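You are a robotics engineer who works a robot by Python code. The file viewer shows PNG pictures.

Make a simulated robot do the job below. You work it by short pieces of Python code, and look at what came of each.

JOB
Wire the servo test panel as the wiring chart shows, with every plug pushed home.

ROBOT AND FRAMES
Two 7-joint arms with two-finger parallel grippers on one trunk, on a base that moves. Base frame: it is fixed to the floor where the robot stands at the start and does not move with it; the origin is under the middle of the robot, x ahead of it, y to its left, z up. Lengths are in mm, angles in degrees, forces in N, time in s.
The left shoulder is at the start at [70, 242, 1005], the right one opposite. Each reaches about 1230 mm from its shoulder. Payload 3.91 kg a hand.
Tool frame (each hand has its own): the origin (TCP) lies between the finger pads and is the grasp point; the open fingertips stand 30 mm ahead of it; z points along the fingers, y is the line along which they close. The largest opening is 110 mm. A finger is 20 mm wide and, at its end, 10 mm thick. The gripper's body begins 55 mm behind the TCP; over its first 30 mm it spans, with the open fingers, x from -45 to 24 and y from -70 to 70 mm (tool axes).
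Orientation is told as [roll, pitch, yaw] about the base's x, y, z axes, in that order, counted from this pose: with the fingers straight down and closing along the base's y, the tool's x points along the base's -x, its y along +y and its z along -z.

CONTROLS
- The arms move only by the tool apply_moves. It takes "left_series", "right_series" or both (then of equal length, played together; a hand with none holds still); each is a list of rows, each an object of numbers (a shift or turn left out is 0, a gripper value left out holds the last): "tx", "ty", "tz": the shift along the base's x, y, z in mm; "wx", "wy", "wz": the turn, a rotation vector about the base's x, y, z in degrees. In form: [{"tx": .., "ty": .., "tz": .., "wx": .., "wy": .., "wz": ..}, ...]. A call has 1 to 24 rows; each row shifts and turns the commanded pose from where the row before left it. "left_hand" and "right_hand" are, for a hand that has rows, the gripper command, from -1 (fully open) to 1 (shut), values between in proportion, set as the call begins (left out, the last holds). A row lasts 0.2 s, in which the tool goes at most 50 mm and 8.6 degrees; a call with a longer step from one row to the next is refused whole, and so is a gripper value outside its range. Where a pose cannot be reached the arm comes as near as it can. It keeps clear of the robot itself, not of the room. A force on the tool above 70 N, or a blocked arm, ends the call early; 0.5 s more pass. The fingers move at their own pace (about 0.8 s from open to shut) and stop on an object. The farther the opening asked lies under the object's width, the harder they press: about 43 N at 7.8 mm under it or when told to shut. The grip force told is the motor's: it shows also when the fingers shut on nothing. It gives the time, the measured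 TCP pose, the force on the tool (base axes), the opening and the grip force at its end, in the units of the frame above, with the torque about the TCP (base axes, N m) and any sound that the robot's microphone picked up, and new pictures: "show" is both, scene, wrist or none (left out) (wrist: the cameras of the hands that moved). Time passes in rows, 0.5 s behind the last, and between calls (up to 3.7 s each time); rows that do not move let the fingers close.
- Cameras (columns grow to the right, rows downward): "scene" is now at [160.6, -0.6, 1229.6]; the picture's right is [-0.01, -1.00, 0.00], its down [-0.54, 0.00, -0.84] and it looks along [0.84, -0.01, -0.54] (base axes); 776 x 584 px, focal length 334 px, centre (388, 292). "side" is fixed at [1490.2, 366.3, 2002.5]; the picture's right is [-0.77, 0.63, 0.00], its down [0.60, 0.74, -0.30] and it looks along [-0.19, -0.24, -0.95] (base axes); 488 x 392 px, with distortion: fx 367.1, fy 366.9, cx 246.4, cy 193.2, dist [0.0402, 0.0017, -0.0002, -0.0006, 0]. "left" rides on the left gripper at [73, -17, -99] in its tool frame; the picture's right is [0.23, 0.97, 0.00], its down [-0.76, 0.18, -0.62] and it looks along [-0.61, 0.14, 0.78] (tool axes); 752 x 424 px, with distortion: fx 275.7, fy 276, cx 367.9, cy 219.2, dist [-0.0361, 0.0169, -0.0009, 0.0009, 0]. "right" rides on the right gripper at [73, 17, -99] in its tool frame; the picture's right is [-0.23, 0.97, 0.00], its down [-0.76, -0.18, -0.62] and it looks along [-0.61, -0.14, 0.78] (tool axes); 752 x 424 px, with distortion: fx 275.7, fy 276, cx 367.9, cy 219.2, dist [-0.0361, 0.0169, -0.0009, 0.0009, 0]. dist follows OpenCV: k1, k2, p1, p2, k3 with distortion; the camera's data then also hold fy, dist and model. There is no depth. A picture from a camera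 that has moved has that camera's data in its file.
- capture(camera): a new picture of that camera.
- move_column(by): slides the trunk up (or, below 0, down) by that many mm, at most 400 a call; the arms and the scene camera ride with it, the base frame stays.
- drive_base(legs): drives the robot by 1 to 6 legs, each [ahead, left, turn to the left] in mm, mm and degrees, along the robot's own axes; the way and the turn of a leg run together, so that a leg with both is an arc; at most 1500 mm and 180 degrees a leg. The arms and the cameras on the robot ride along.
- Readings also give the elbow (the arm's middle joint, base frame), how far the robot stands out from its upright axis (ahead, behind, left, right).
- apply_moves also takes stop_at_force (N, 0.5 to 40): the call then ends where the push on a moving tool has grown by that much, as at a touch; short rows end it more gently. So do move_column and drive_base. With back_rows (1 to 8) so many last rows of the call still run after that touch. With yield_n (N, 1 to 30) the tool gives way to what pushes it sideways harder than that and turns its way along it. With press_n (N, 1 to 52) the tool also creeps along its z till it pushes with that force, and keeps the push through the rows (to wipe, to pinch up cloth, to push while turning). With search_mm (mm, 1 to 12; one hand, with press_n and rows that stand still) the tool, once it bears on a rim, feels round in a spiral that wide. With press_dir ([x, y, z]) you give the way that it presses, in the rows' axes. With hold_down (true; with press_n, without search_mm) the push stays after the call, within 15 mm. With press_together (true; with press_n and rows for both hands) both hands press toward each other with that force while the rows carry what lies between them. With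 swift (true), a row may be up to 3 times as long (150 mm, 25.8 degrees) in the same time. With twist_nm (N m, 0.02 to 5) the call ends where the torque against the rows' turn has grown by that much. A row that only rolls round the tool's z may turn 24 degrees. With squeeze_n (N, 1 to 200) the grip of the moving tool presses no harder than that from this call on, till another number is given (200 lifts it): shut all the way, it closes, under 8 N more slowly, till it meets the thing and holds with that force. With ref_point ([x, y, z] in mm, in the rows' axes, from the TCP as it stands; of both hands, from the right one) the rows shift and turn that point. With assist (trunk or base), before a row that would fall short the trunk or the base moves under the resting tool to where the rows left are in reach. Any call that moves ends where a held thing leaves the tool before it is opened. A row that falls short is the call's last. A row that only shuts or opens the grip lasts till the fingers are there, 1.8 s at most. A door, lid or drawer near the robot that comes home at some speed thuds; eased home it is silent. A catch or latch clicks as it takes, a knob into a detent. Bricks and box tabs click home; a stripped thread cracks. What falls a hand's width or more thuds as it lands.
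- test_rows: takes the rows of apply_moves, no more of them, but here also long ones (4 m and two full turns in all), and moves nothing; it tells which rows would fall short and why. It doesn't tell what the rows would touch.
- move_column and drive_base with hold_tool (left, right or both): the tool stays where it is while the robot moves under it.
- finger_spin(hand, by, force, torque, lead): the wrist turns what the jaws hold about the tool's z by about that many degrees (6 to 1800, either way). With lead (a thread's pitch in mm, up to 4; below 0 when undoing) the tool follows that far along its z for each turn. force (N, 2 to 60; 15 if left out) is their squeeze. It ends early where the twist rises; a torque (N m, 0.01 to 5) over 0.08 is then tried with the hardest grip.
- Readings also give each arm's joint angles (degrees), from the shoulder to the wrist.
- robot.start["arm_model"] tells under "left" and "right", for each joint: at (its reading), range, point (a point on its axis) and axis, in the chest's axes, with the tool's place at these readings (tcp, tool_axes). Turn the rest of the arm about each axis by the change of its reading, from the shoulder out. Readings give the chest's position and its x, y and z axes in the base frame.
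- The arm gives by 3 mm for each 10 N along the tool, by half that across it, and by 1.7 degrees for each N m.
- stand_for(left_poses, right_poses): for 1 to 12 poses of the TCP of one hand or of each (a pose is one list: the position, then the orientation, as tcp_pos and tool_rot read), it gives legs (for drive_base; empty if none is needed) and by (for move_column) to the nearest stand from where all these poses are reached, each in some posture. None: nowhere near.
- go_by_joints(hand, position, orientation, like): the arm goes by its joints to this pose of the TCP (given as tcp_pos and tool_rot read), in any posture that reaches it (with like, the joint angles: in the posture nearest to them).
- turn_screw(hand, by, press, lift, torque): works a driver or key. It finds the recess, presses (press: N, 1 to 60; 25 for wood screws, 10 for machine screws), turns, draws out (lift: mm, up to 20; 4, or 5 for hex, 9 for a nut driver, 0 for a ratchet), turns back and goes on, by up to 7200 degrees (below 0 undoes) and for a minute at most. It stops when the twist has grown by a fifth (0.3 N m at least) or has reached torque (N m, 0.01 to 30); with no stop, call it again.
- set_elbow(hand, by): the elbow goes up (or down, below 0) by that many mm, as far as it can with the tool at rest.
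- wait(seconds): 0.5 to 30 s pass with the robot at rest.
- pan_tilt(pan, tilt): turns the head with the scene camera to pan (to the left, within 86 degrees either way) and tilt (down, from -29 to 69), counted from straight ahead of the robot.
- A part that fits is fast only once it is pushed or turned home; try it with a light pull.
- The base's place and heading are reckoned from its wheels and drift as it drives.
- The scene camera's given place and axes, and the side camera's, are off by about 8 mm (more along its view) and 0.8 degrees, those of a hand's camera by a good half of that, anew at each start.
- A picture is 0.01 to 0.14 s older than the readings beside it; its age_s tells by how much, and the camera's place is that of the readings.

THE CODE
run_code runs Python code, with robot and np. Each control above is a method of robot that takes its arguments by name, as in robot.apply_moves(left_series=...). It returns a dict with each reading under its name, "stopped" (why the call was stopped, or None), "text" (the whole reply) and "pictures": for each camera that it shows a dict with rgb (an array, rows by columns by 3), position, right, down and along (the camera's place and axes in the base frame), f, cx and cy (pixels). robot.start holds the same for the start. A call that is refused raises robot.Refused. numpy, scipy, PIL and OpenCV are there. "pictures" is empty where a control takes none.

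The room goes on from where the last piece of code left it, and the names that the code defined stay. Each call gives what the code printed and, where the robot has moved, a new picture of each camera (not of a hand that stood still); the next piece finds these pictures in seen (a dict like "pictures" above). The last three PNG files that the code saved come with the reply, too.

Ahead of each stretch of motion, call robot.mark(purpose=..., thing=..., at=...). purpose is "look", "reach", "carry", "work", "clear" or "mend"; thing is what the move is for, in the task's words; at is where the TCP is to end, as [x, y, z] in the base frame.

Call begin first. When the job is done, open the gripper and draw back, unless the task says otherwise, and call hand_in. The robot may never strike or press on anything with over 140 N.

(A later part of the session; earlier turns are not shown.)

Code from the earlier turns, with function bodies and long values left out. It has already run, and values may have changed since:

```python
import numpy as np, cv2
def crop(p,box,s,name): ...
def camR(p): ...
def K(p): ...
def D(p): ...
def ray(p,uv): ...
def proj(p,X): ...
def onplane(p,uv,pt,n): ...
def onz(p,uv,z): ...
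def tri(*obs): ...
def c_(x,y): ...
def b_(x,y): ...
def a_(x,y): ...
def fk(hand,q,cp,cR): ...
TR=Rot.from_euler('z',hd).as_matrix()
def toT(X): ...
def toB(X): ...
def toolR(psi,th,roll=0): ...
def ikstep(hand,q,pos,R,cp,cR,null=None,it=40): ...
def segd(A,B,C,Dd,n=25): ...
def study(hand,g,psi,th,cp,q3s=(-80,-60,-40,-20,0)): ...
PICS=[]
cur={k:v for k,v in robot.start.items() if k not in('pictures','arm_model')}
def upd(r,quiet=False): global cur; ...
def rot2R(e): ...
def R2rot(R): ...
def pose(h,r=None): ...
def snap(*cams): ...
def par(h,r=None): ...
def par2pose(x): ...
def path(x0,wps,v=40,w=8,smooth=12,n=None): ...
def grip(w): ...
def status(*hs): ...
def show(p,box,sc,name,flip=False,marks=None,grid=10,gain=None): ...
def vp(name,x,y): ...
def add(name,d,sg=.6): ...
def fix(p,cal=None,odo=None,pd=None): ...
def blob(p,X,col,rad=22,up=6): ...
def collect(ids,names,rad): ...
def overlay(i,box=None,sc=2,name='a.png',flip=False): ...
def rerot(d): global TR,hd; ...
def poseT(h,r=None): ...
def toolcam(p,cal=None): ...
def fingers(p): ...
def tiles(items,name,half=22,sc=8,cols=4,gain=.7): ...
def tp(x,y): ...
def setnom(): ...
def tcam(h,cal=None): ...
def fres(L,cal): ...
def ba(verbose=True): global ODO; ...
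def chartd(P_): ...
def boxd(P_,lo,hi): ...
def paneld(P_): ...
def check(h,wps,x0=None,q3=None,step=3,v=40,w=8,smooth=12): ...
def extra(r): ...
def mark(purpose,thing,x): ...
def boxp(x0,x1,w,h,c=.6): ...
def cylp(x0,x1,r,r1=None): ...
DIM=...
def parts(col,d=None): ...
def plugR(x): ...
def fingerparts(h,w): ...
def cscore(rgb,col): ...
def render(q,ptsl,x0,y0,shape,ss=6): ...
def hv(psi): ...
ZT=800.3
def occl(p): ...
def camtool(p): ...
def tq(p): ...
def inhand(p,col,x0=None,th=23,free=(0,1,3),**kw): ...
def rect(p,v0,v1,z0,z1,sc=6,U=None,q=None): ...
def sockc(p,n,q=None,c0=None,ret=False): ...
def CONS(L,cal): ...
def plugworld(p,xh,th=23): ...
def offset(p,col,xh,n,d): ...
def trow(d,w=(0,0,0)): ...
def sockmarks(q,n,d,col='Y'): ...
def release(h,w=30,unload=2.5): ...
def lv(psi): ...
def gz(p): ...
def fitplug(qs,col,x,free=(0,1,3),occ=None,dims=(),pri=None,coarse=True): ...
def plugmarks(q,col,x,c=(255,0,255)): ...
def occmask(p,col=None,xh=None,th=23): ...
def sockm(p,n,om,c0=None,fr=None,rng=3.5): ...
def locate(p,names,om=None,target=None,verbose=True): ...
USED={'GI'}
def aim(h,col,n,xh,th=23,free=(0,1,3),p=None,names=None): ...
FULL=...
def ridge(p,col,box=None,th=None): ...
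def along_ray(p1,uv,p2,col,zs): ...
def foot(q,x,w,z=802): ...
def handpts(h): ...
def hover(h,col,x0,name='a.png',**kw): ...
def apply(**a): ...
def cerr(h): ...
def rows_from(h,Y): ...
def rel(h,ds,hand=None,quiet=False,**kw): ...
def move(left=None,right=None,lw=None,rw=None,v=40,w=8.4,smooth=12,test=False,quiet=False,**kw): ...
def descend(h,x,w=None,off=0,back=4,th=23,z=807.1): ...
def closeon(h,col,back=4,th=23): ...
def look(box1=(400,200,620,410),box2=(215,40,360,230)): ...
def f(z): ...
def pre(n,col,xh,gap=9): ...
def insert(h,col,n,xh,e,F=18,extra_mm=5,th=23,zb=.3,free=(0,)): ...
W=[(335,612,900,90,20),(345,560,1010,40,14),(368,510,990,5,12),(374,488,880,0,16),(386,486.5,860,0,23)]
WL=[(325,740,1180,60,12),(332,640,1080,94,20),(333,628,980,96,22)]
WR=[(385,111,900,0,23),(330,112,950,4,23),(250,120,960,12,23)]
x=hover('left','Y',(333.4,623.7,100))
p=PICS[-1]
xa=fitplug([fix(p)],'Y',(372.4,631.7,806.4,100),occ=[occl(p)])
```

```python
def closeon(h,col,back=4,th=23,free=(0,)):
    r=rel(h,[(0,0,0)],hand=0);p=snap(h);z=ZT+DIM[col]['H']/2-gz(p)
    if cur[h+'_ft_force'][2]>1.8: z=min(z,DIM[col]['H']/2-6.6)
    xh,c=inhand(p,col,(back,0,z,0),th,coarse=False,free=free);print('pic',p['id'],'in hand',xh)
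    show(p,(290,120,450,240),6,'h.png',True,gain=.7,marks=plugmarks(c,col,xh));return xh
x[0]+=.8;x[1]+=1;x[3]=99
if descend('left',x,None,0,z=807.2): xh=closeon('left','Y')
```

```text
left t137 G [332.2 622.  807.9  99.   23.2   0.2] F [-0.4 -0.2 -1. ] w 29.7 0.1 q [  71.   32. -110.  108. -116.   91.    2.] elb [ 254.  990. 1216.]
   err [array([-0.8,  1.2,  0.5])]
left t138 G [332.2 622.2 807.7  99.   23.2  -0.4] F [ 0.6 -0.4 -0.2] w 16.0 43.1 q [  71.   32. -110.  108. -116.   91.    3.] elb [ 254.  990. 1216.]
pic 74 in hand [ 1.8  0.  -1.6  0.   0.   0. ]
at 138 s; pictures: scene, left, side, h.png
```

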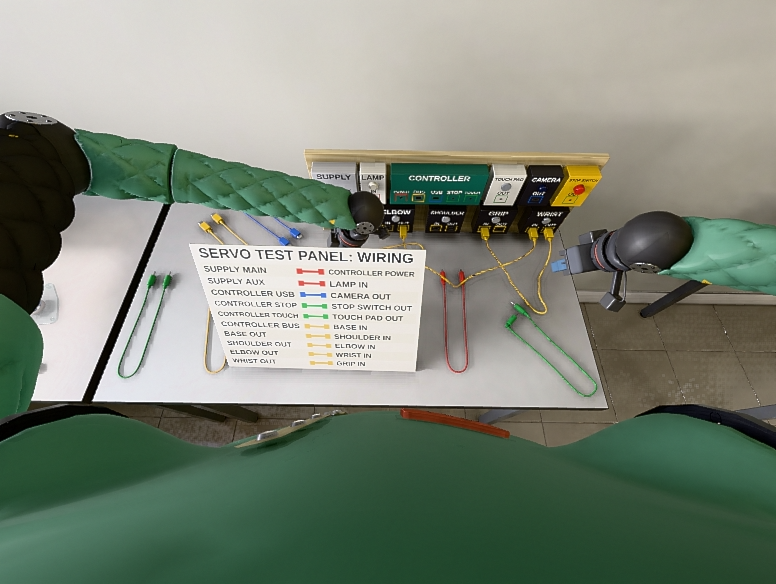

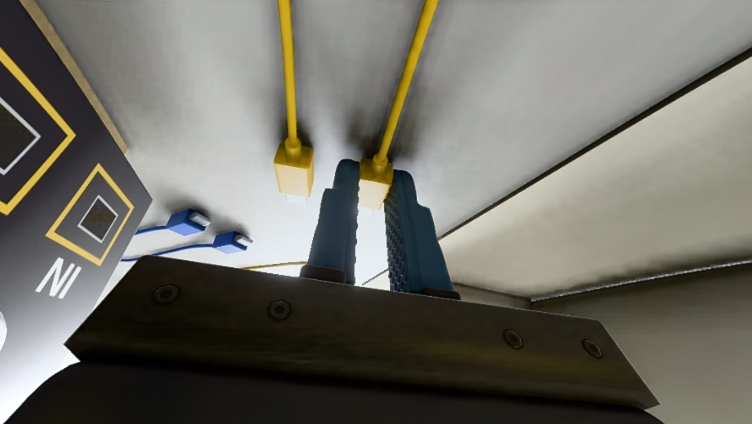

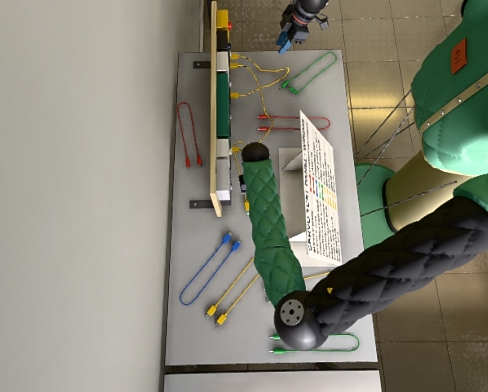

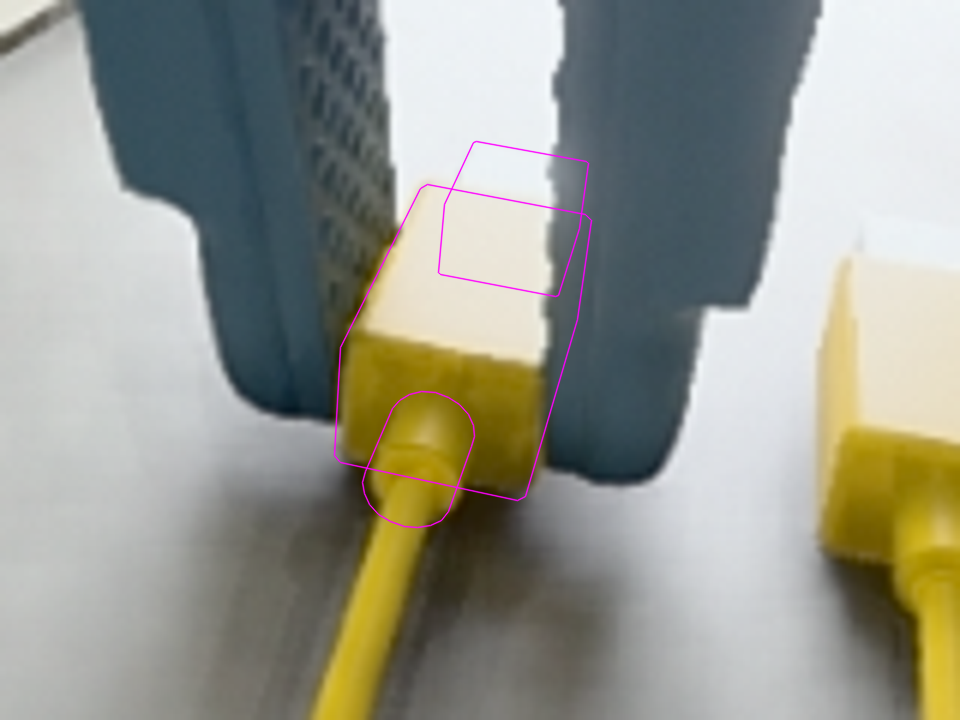

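```python
xh[0]=2.3
P_=pre('EI','Y',xh)
W=[(333,620,875,94,20),(342,585,930,58,16),(366,525,920,14,16),(374,490,880,1,18),(P_[0]-8,P_[1],P_[2]+2,0,22),P_]
check('left',W,step=2,v=30,smooth=8)
mark('carry','yellow cable plug to ELBOW IN',P_)
if move(left=W,test=True,v=30): move(left=W,smooth=8,v=30)
xh,e=aim('left','Y','EI',xh,free=(0,1))
```

```text
1 [333. 621. 852.  96.  21.  -0.] [  75.   33. -110.  111. -114.   90.   -0.] 25 72 30 53 41
3 [335. 610. 890.  84.  19.   0.] [  78.   34. -110.  115. -115.   89.   -9.] 26 68 32 60 67
5 [339. 595. 914.  68.  17.   0.] [  80.   34. -110.  118. -117.   88.  -22.] 26 56 27 63 91
7 [345. 577. 929.  52.  16.   0.] [  81.   34. -110.  120. -119.   85.  -36.] 24 49 23 68 105
9 [354. 556. 925.  37.  16.   0.] [  81.   32. -110.  119. -122.   82.  -50.] 25 37 22 64 105
11 [362. 534. 922.  21.  16.   0.] [  81.   32. -110.  119. -125.   79.  -65.] 25 29 24 63 102
13 [371. 502. 894.   6.  17.   0.] [  78.   29. -110.  116. -129.   75.  -78.] 28 39 31 47 85
15 [386. 487. 861.   0.  23.   0.] [  74.   28. -110.  113. -139.   73.  -81.] 25 28 30 28 75
min: joint margin, hand-chart, hand-panel, forearm-chart, forearm-panel [24 28 22 28 35]
16 every row is in reach
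left t142 G [386.1 486.2 861.9   0.1  22.5   0.1] F [ 1.   0.  -0.5] w 16.0 43.4 q [  83.   25. -119.  115. -136.   69.  -74.] elb [ 307.  935. 1296.]
   err [array([ 0.1, -0.3,  0.6])]
pic 75 in hand [ 3.4  0.1 -1.6  0.   0.   0. ]
    BI [0.75, -1.5] score 0.83 vis 43 53
    BO [0.5, -1.38] score 0.85 vis 43 53
    EI [0.0, -1.25] score 0.90 vis 16 10
    SI [-0.38, -0.88] score 0.92 vis 43 53
    SO [-0.38, -0.88] score 0.94 vis 43 53
panel shift [-0.52, -0.01, -0.83]
tip [417.3 487.5 859.7] socket-tip [7.15, -1.0, -1.36] plug ypr [ 0.1  0.4 -0. ]
at 142 s; pictures: scene, left, side, a.png
```

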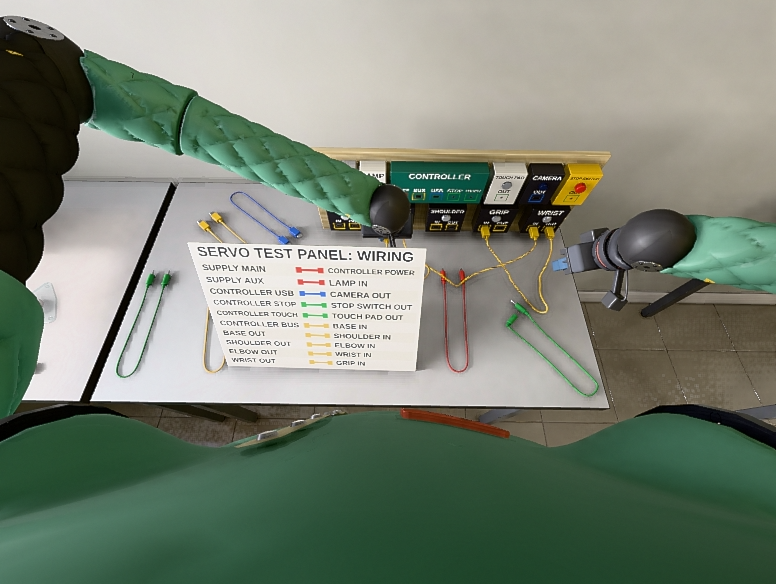

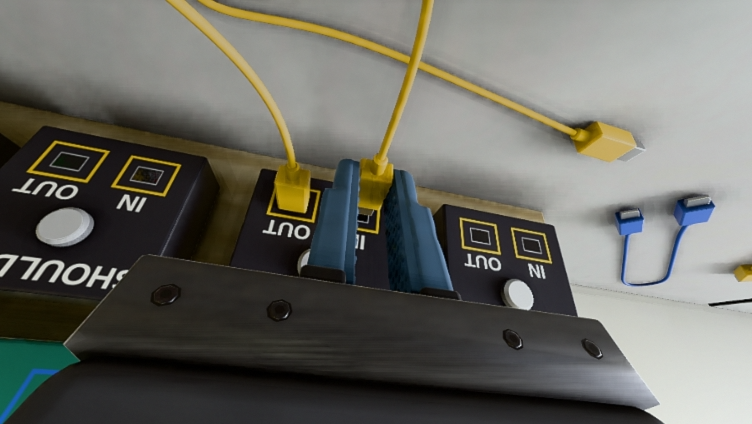

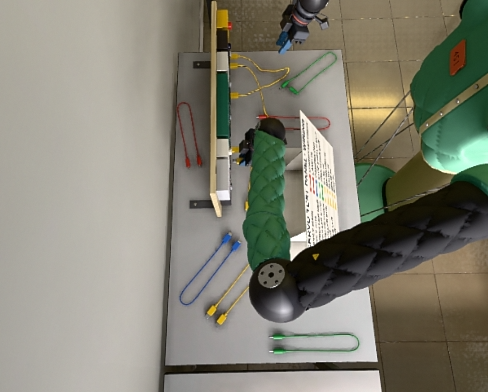

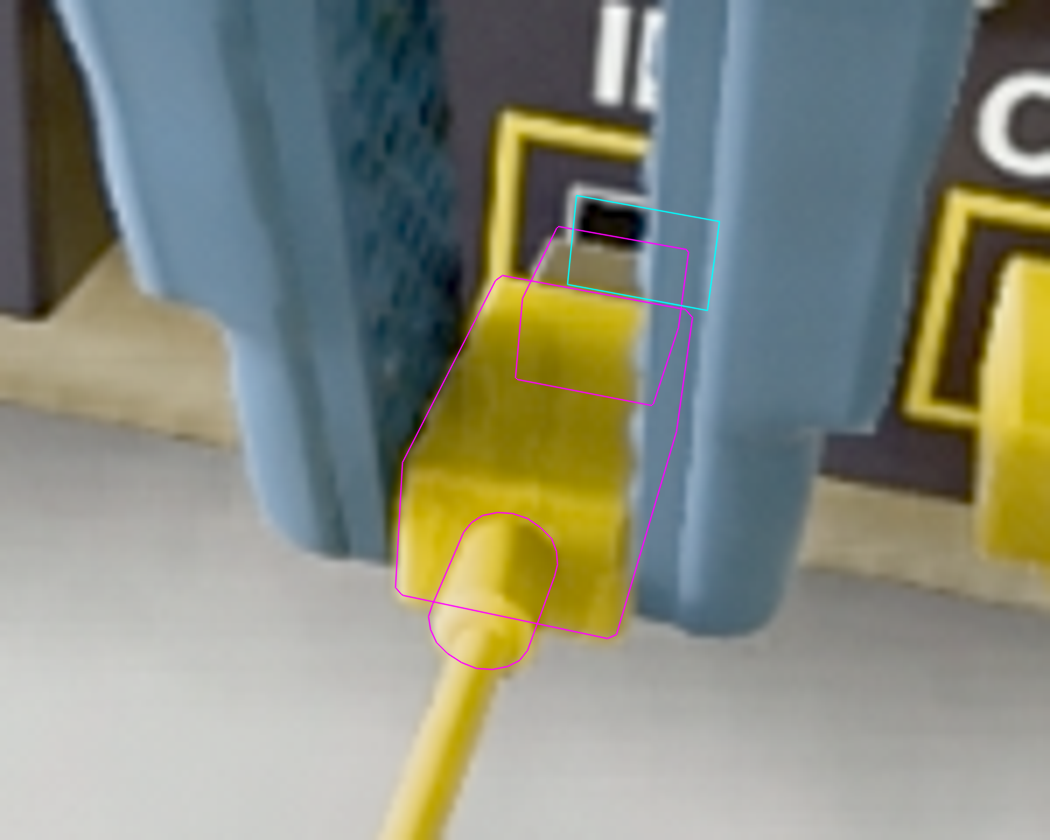

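```python
xh,e=insert('left','Y','EI',xh,e,zb=.3)
p=PICS[-1];q=fix(p);X=onz(q,np.array([640,95]),806.4);
a=snap('side');xa=fitplug([fix(PICS[75])],'Y',(*onz(fix(PICS[75]),(606,141),806.4),80));print(xa)
xa=fitplug([q],'Y',xa);print(xa);show(p,(500,0,752,200),5,'b.png',True,marks=plugmarks(q,'Y',xa));
```

```text
>> heard: snap
left t144 G [406.4 486.8 861.1  -0.   22.2   0.4] F [-13.4   2.    2.6] w 15.9 43.1 q [  83.   24. -119.  112. -134.   67.  -77.] elb [ 308.  930. 1298.]
moved [20.2  0.7 -0.8 -0.1 -0.3  0.3] expected 20.150595069553617
pic 76 in hand [ 3.5  0.1 -1.6  0.   0.   0. ]
    BI [-2.25, 1.38] score 0.84 vis 43 53
    BO [-1.88, 1.5] score 0.85 vis 43 53
    SI [0.25, 1.62] score 0.92 vis 43 53
    SO [0.75, 1.75] score 0.93 vis 39 50
panel shift [1.38, -0.81, 0.69]
tip [438.5 485.1 860.4] socket-tip [-12.18, 0.56, -0.55] plug ypr [0.  0.9 0.3]
[368.5 629.9 806.4  87.9   0.    0. ]
[371.5 630.2 806.4  86.1   0.    0. ]
at 144 s; pictures: scene, left, side, a.png, b.png
```

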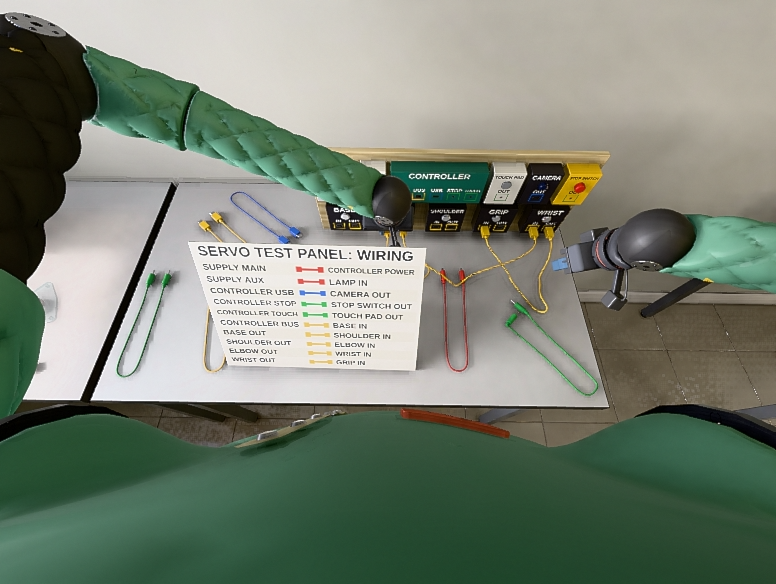

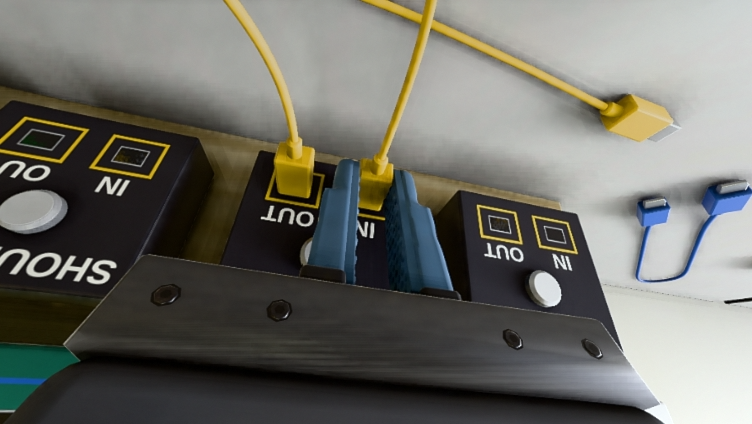

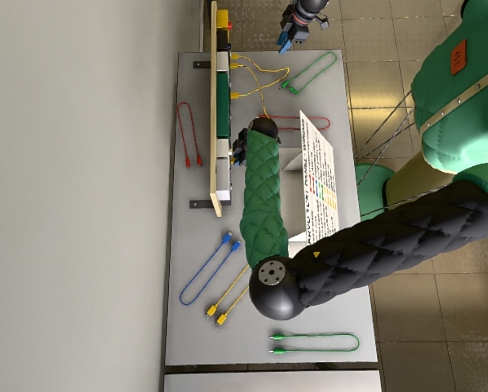

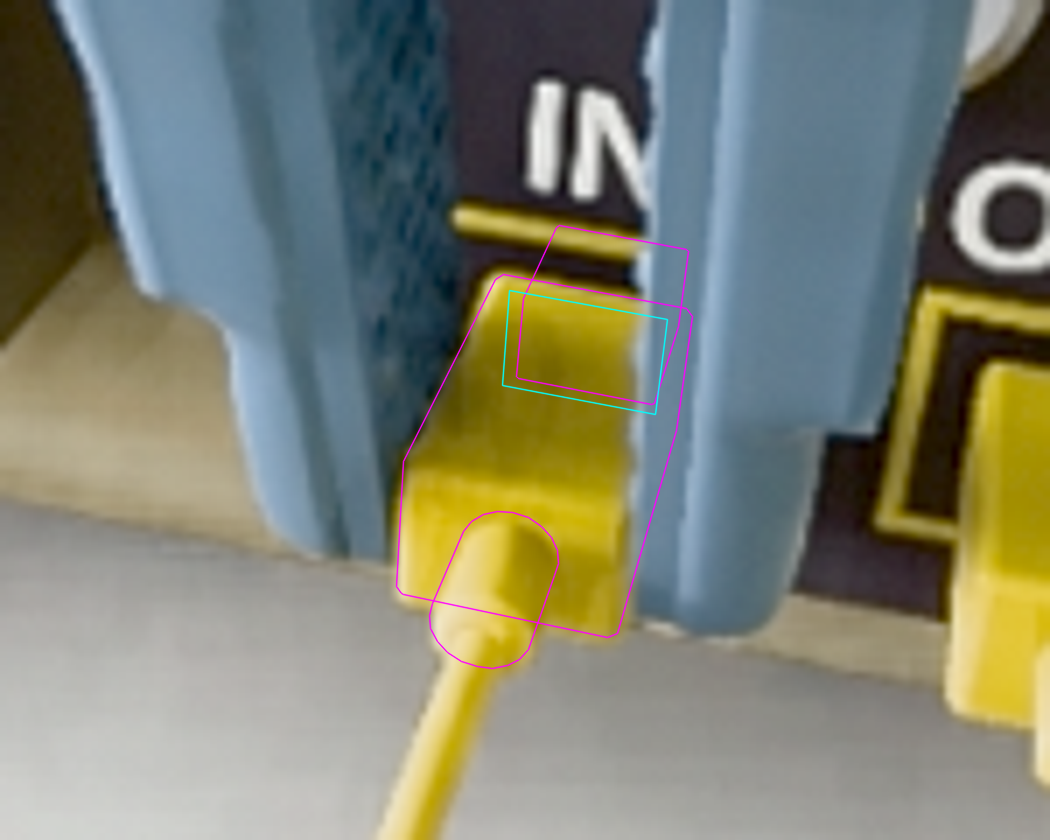

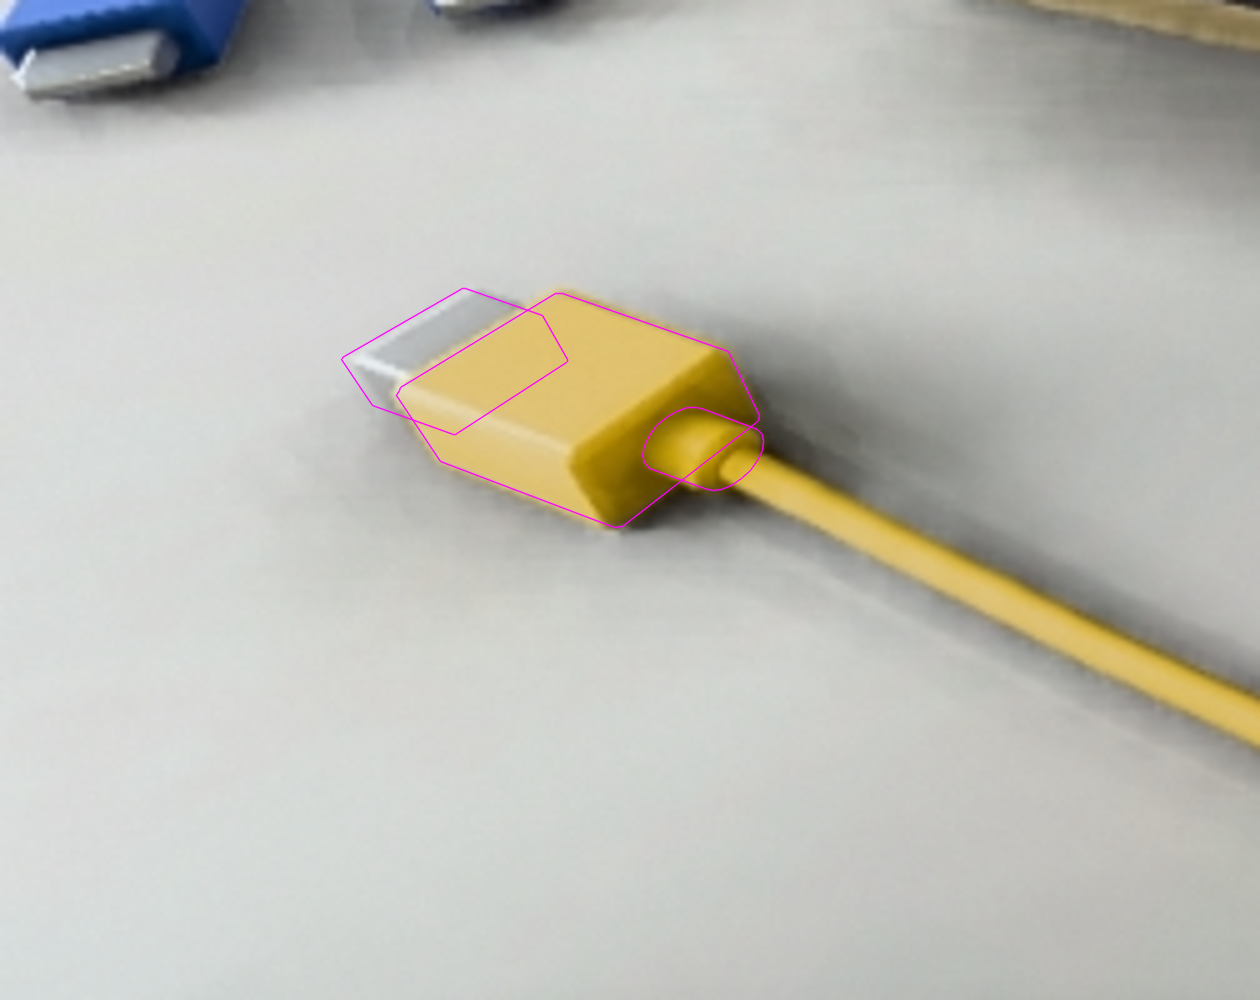

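```python
USED.add('EI')
W=[(388,487,895,0,20),(366,530,915,20,17),(348,590,900,62,20),(353,625,850,84,23)]
check('left',W,step=2,smooth=8)
mark('clear','plug in ELBOW IN',W[0]);release('left',24,2.5)
mark('reach','yellow cable plug for SHOULDER OUT',(353,626,807,84,23))
if move(left=W,test=True): move(left=W,smooth=8)
x=hover('left','Y',(370,630,87));p=PICS[-1]
show(p,(240,40,480,220),5,'a.png',True,gain=.8,marks=plugmarks(fix(p),'Y',x)+foot(fix(p),np.r_[x[:3]-4*hv(84)+17*lv(84),84,23,0],58));
```

```text
0 [397. 487. 878.  -0.  21.   0.] [  84.   25. -119.  113. -131.   67.  -77.] 28 50 16 52 66
2 [375. 511. 906.  11.  18.   0.] [  87.   27. -119.  117. -126.   70.  -68.] 27 40 23 58 91
4 [363. 539. 913.  27.  17.   0.] [  88.   28. -119.  118. -123.   74.  -54.] 26 39 21 59 98
6 [357. 561. 907.  42.  19.   0.] [  87.   29. -119.  118. -121.   78.  -41.] 26 52 19 55 94
8 [350. 583. 902.  57.  20.   0.] [  86.   29. -119.  117. -118.   82.  -28.] 27 55 20 55 86
10 [350. 607. 876.  73.  21.   0.] [  84.   30. -119.  114. -116.   84.  -16.] 28 60 18 56 60
12 [353. 625. 850.  84.  23.   0.] [  82.   30. -119.  111. -114.   85.   -8.] 28 75 15 64 35
min: joint margin, hand-chart, hand-panel, forearm-chart, forearm-panel [26 35 15 52 35]
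13 every row is in reach
left t148 G [352.7 626.2 851.7  84.2  23.5   0. ] F [-0.8 -1.1 -0.4] w 23.7 0.1 q [  74.   33. -109.  112. -119.   93.  -11.] elb [ 258. 1003. 1240.]
   err [array([-0.3,  0.9,  1.4])]
pic 78 plug [369.4 631.  806.4  84.7   0.    0. ]
at 148 s; pictures: scene, left, side, a.png
```

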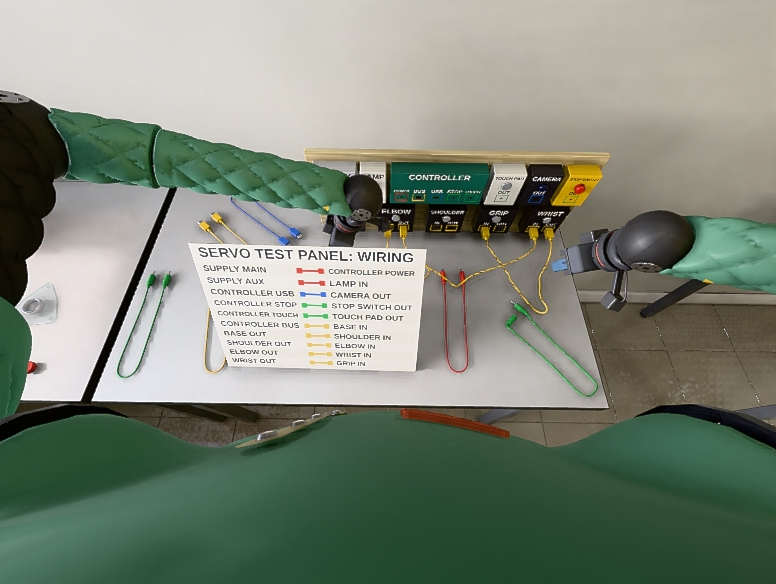

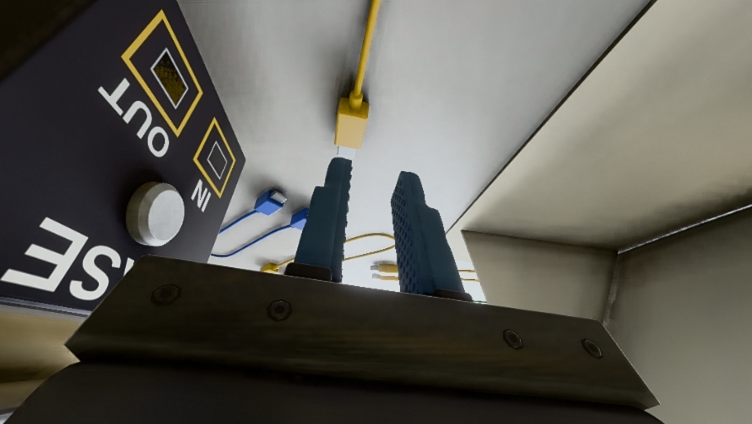

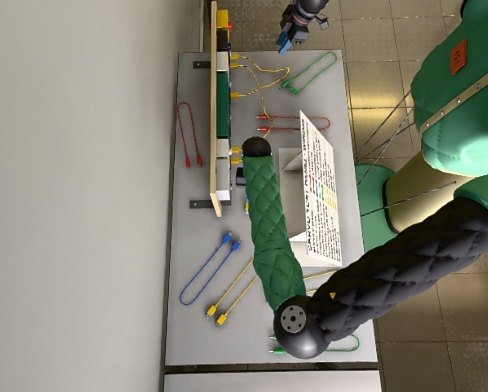

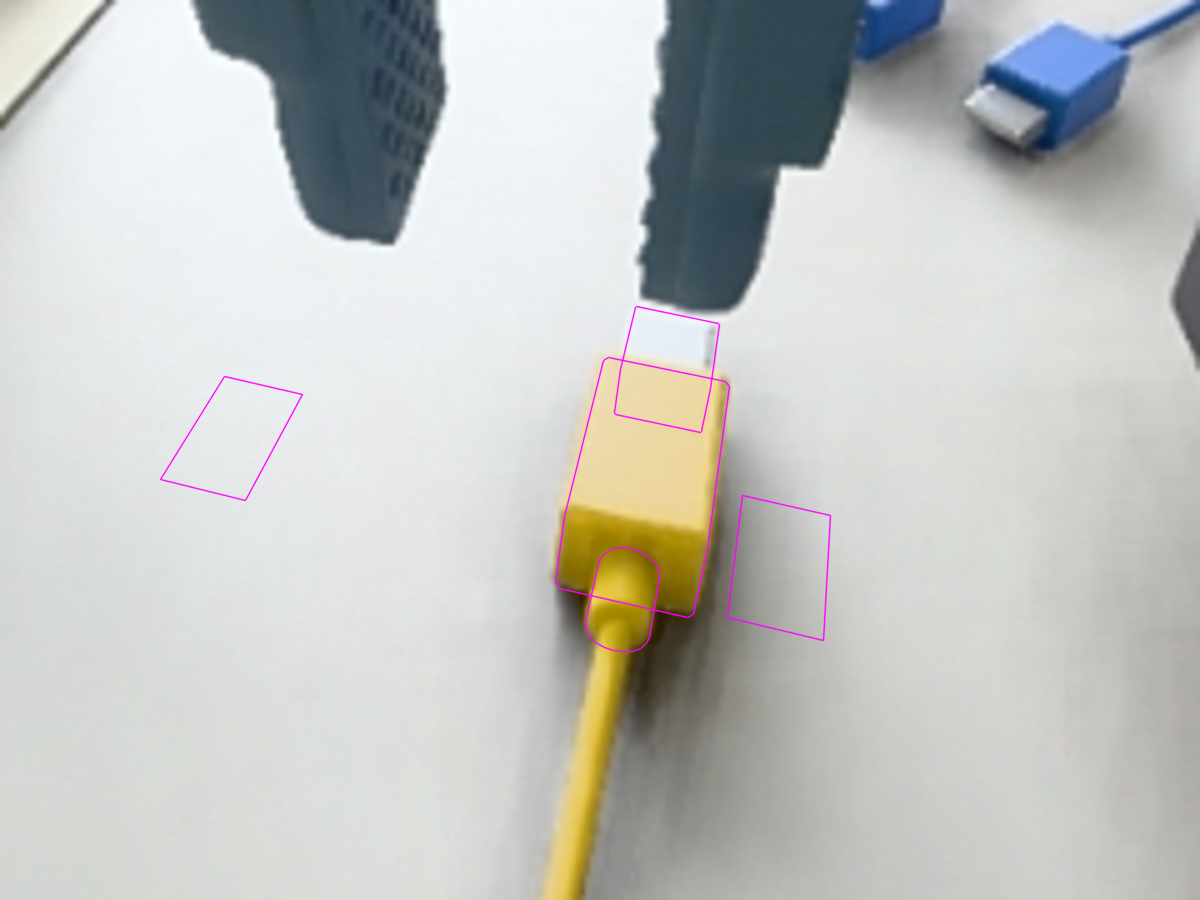

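```python
kn=onplane(fix(p),(160,213),[0,591.4,0],np.array([0,1.,0]));print('knob face',kn)
x[1]+=1;x[3]=84
if kn[0]>416 and descend('left',x,58,17,z=807.2): xh=closeon('left','Y')
```

```text
knob face [420.9 591.4 898.5]
left t150 G [353.  630.4 807.6  84.1  23.   -0. ] F [-0.1  0.2 -0.4] w 57.7 0.1 q [  72.   32. -111.  109. -121.   90.  -11.] elb [ 256.  996. 1223.]
   err [array([0.9, 0.6, 0.4])]
left t150 G [352.9 629.8 807.5  83.5  22.5   0. ] F [0.1 1.1 0.8] w 15.6 42.7 q [  72.   32. -111.  109. -121.   89.  -11.] elb [ 256.  996. 1220.]
pic 79 in hand [-13.9   0.   -1.1   0.    0.    0. ]
at 150 s; pictures: scene, left, side, h.png
```

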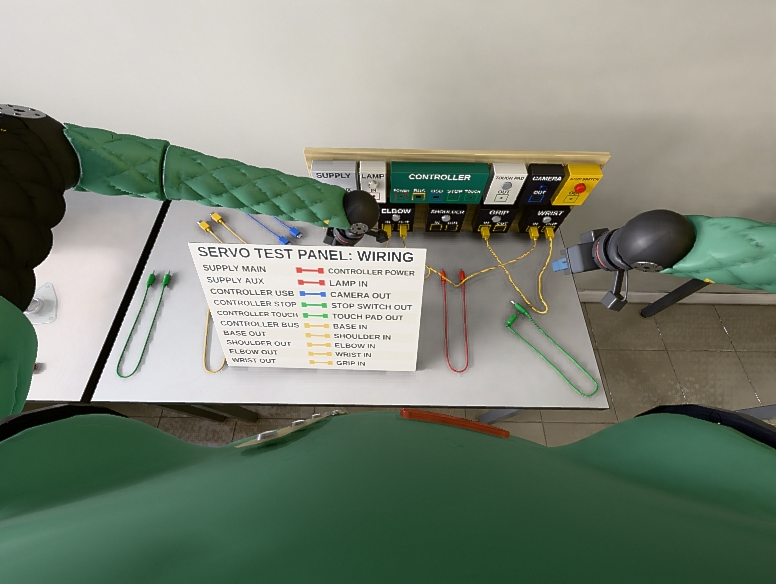

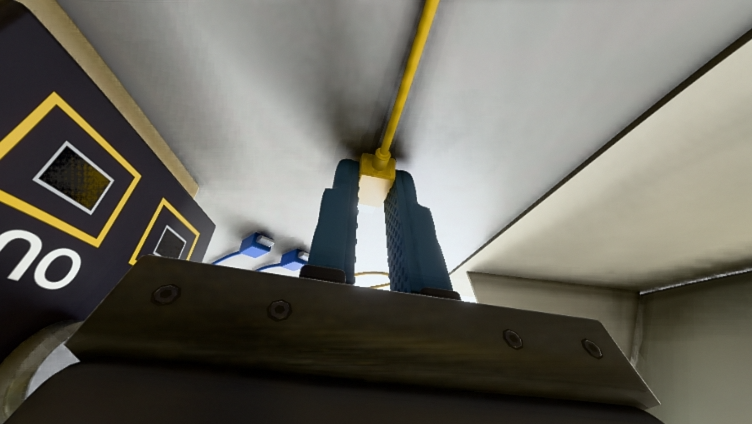

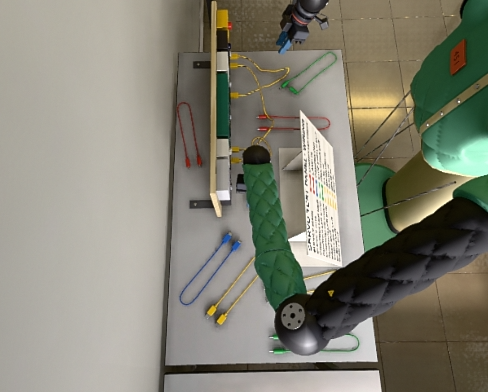

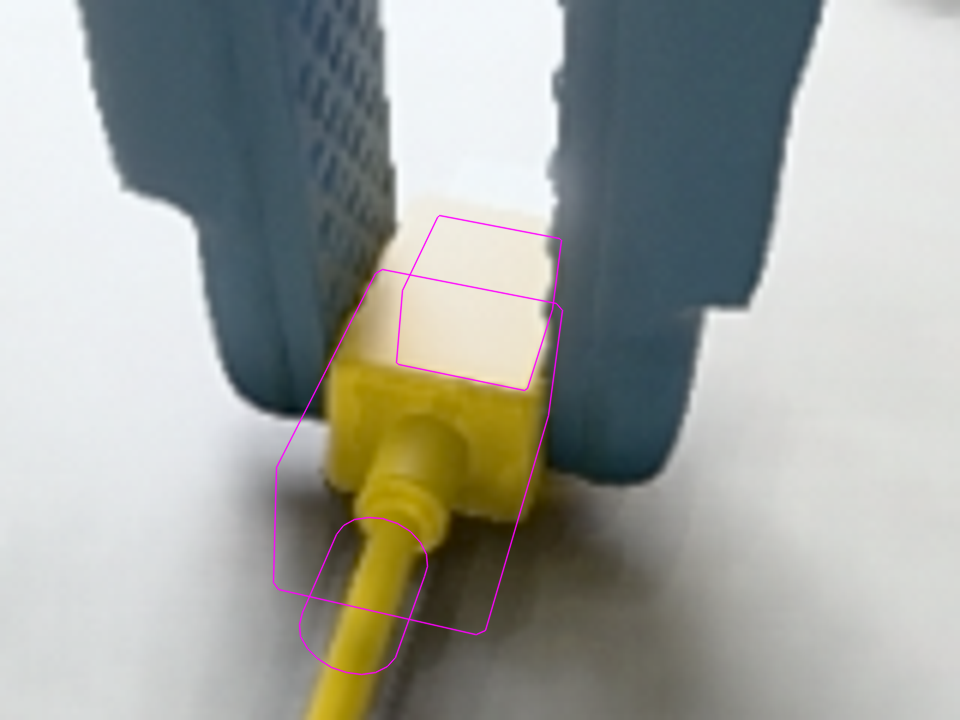

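```python
xh=np.array([.5,0,-1.1,0,0,0.])
P_=pre('SO','Y',xh)
W=[(346,625,875,80,20),(348,560,935,45,16),(366,470,945,12,15),(370,370,925,0,17),(374,324,880,0,20),(P_[0]-8,P_[1],P_[2]+2,0,22.5),P_]
check('left',W,step=2,v=30,smooth=8)
mark('carry','yellow cable plug to SHOULDER OUT',P_)
if move(left=W,test=True,v=30): move(left=W,smooth=8,v=30)
xh,e=aim('left','Y','SO',xh,free=(0,1))
```

```text
0 [351. 629. 822.  83.  22.   0.] [  73.   33. -111.  109. -120.   89.  -13.] 26 75 17 42 37
2 [346. 622. 876.  79.  20.   0.] [  78.   34. -111.  114. -117.   89.  -15.] 26 66 21 57 57
4 [347. 595. 903.  64.  18.   0.] [  80.   33. -111.  117. -119.   87.  -26.] 27 63 20 58 82
6 [348. 567. 929.  49.  16.   0.] [  83.   32. -111.  119. -119.   84.  -39.] 25 48 22 68 106
8 [354. 528. 939.  33.  16.   0.] [  84.   29. -111.  119. -120.   81.  -51.] 25 29 23 76 113
10 [363. 486. 943.  18.  15.   0.] [  85.   26. -111.  117. -120.   78.  -64.] 27 19 25 82 114
12 [367. 436. 938.   8.  16.   0.] [  85.   21. -111.  115. -121.   75.  -72.] 29 19 30 80 109
14 [370. 379. 927.   1.  17.   0.] [  84.   16. -111.  111. -122.   74.  -76.] 33 48 36 71 101
16 [373. 336. 891.   0.  19.   0.] [  80.   11. -111.  106. -126.   75.  -76.] 34 71 38 52 83
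18 [388. 322. 861.   0.  23.   0.] [  76.    9. -111.  102. -133.   75.  -75.] 31 73 29 42 69
min: joint margin, hand-chart, hand-panel, forearm-chart, forearm-panel [24 17 17 42 37]
18 every row is in reach
left t154 G [389.4 322.  859.3   0.4  23.   -0.5] F [-0.9 -0.5 -0.2] w 15.6 43.0 q [  80.    8. -115.  103. -131.   73.  -71.] elb [ 339.  781. 1269.]
   err [array([ 1.4,  0.4, -1.4])]
pic 80 in hand [-0.7 -0.3 -1.1  0.   0.   0. ]
    SO [0.38, 0.0] score 0.94 vis 14 11
    GO [0.5, -0.12] score 0.90 vis 43 53
panel shift [0.2, 0.4, -0.13]
tip [415.5 321.1 858.5] socket-tip [9.64, 0.77, 0.53] plug ypr [ 0.4  0.2 -0.4]
at 154 s; pictures: scene, left, side, a.png
```

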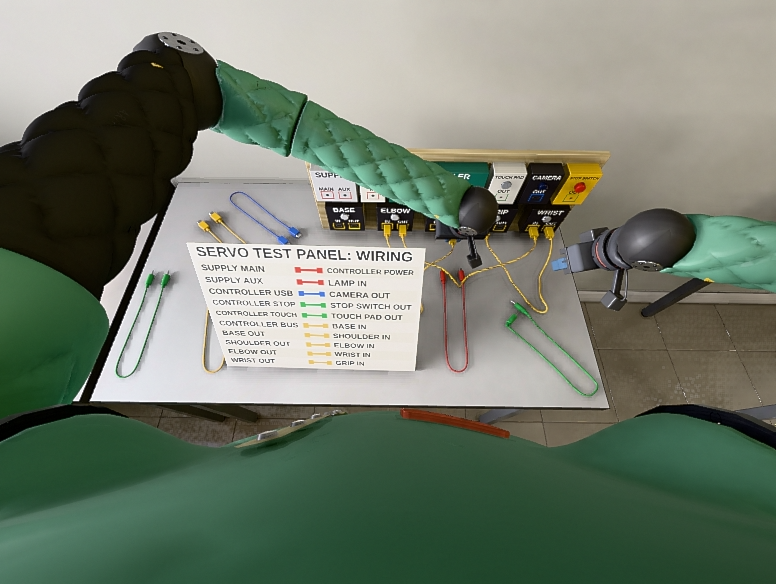

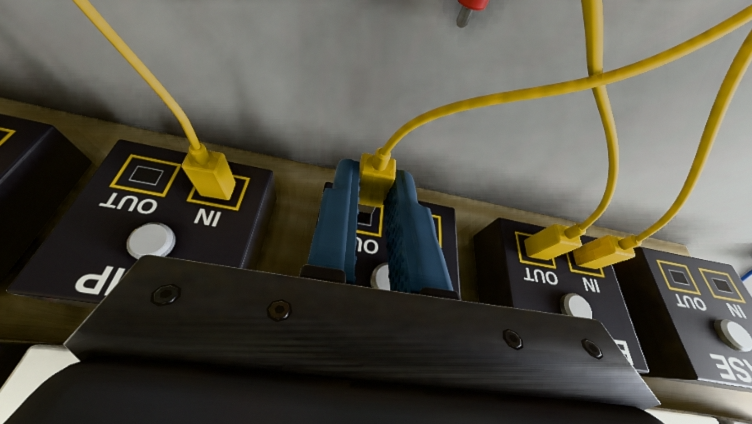

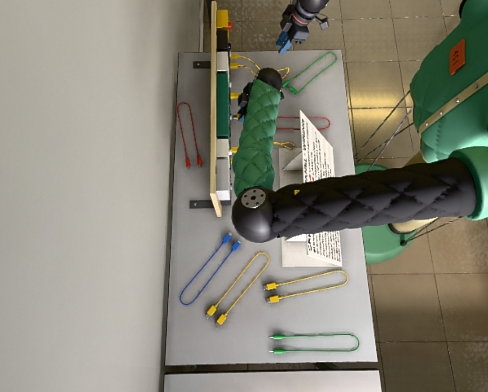

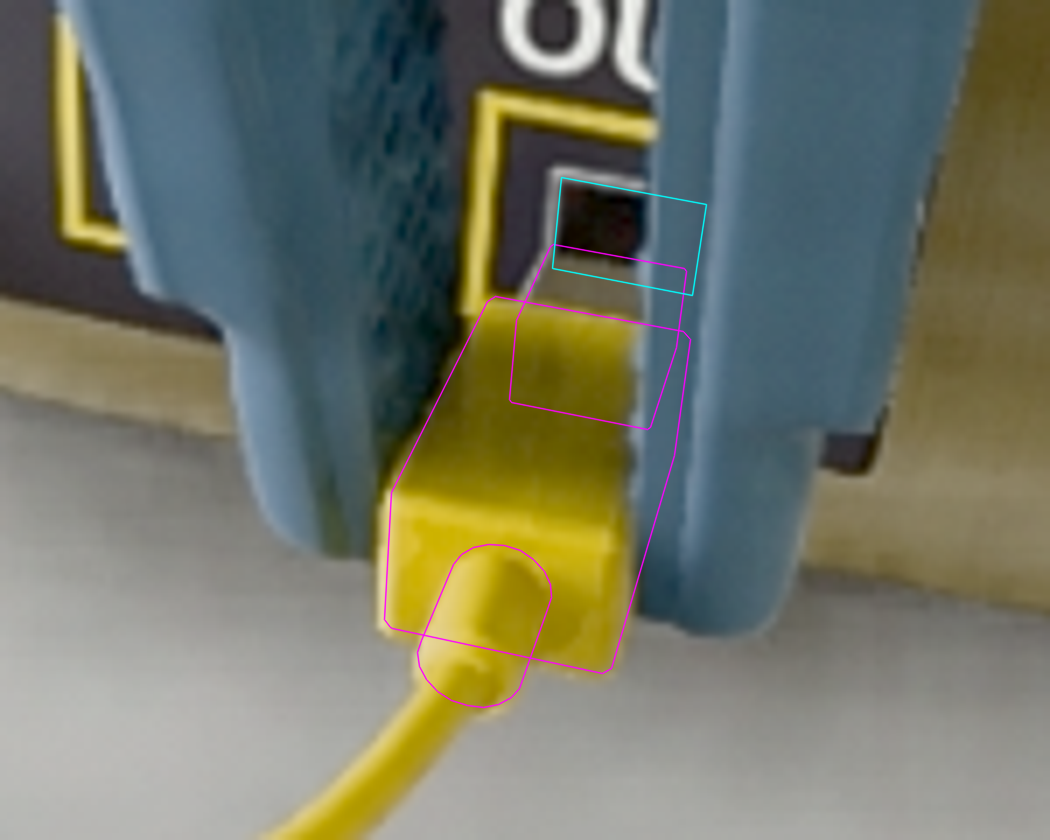

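```python
def insert(h,col,n,xh,e,F=18,extra_mm=5,th=23,zb=.3,free=(0,),dth=0,step=2.5):
    g0=par(h);mark('work','%s plug into %s'%({'Y':'yellow','R':'red','G':'green','B':'blue'}[col],FULL[n]),np.r_[g0[:3]+e+[DIM[col]['nl'],0,0],g0[3:]])
    e=e-dth*np.array([.44,0,.66]);a=max(.5,e[0]-3);T=e[0]-a+DIM[col]['nl']+extra_mm;k=int(np.ceil(T/step))
    r=rel(h,[(a*.45,e[1]*.7,(e[2]+zb)*.7,0,-dth,0),(a*.55,e[1]*.3,(e[2]+zb)*.3)]+[(T/k,0,0)]*k,stop_at_force=F)
    print('moved',par(h)-g0,'expected',e[0]+DIM[col]['nl'],'torque',np.round(np.array(r[h+'_ft_torque'])@TR,2).tolist());return aim(h,col,n,xh,th,free=free)
xh,e=insert('left','Y','SO',xh,e,zb=-.2,dth=1)
```

```text
>> heard: snap
left t157 G [411.4 320.7 860.6   0.4  23.4  -0.2] F [-13.7   1.3   0.2] w 15.6 42.8 q [  80.    8. -115.  101. -130.   71.  -73.] elb [ 338.  782. 1272.]
moved [22.1 -1.3  1.3 -0.1  0.4  0.3] expected 22.200988526712365 torque [0.09, 0.39, -0.02]
pic 81 in hand [-1.4 -0.3 -1.1  0.   0.   0. ]
    SI [0.5, 0.25] score 0.90 vis 22 35
    GO [-0.75, 0.38] score 0.84 vis 43 53
panel shift [-0.85, 0.0, 0.89]
tip [435.9 321.  860.8] socket-tip [-11.75, 0.52, -0.76] plug ypr [ 0.3 -0.2 -0.3]
at 157 s; pictures: scene, left, side, a.png
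```

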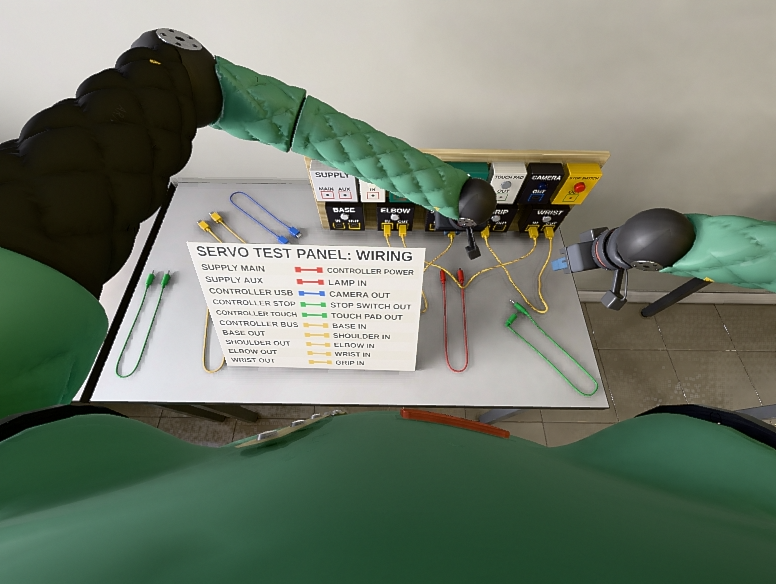

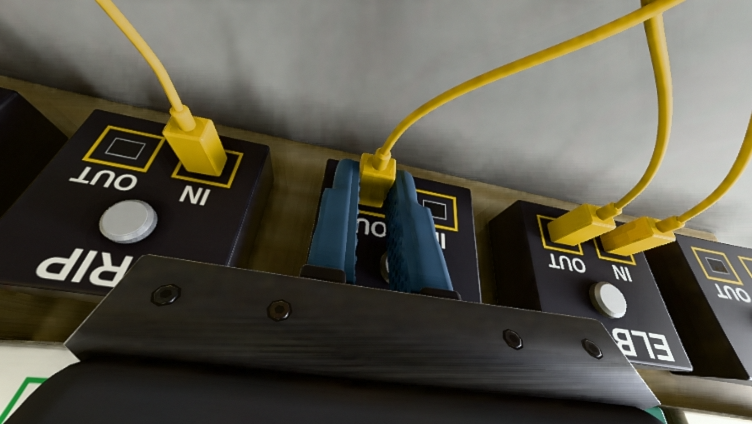

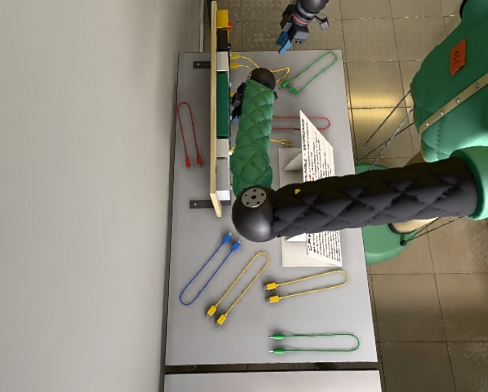

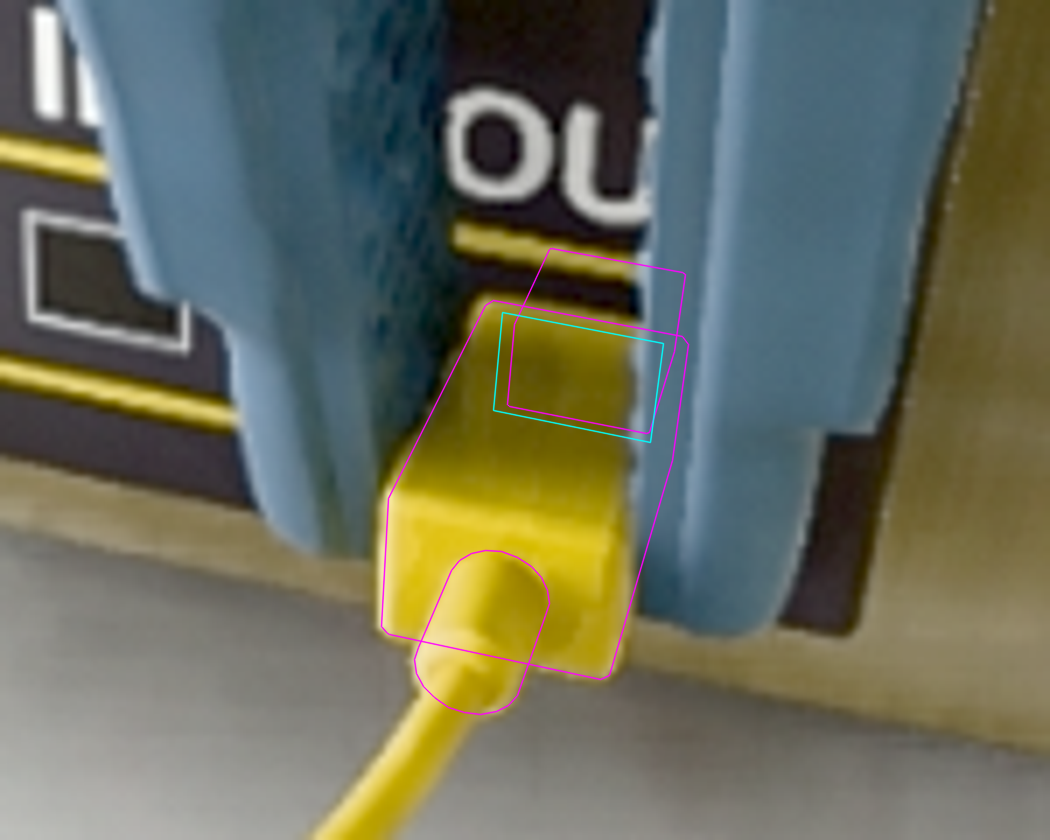

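```python
USED.add('SO')
W=[(390,322,895,0,21),(372,400,908,0,15),(372,840,908,2,15),(345,930,895,6,19),(290,935,850,10,23)]
check('left',W,step=2,smooth=10)
mark('clear','plug in SHOULDER OUT',W[0]);release('left',26,2.5)
mark('reach','yellow cable plug for BASE OUT',(290,935,807,10,23))
if move(left=W,test=True): move(left=W,smooth=10)
x=hover('left','Y',(293.6,935.4,11));a=look((150,170,420,400),(160,120,380,380))
```

```text
1 [386. 338. 898.   0.  20.  -0.] [  84.   10. -115.  105. -124.   71.  -74.] 32 79 25 66 78
3 [372. 412. 908.   0.  15.   0.] [  85.   18. -115.  111. -121.   70.  -78.] 32 37 32 68 86
5 [372. 489. 908.   0.  15.   0.] [  84.   27. -115.  116. -123.   69.  -81.] 28 32 31 65 87
7 [372. 566. 908.   1.  15.   0.] [  84.   36. -115.  119. -125.   68.  -86.] 25 32 31 62 90
9 [372. 642. 908.   1.  15.   0.] [  83.   45. -115.  121. -126.   67.  -92.] 23 31 31 58 97
11 [372. 719. 908.   1.  15.   0.] [  83.   53. -115.  122. -127.   64.  -99.] 22 30 35 53 131
13 [372. 795. 908.   2.  15.   0.] [  83.   61. -115.  122. -126.   61. -107.] 22 29 99 49 184
15 [363. 870. 904.   3.  16.   0.] [  83.   69. -115.  121. -127.   58. -112.] 23 23 170 52 247
17 [334. 931. 886.   7.  20.   0.] [  79.   76. -115.  122. -133.   54. -110.] 22 43 238 68 307
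19 [290. 935. 850.  10.  23.   0.] [  73.   77. -115.  125. -146.   52.  -99.] 18 33 263 62 332
min: joint margin, hand-chart, hand-panel, forearm-chart, forearm-panel [18 23 14 49 61]
20 every row is in reach
left t163 G [289.7 936.8 848.8  10.2  23.   -0.1] F [-0.3  0.1  0.2] w 25.9 0.0 q [  80.   77. -123.  126. -147.   52.  -97.] elb [ -51. 1253. 1325.]
   err [array([-0.4,  1.7, -1.1])]
pic 82 plug [294.  935.9 806.4  10.1   0.    0. ]
[83, 84]
at 163 s; pictures: scene, left, side, a.png, b.png, c.png
```

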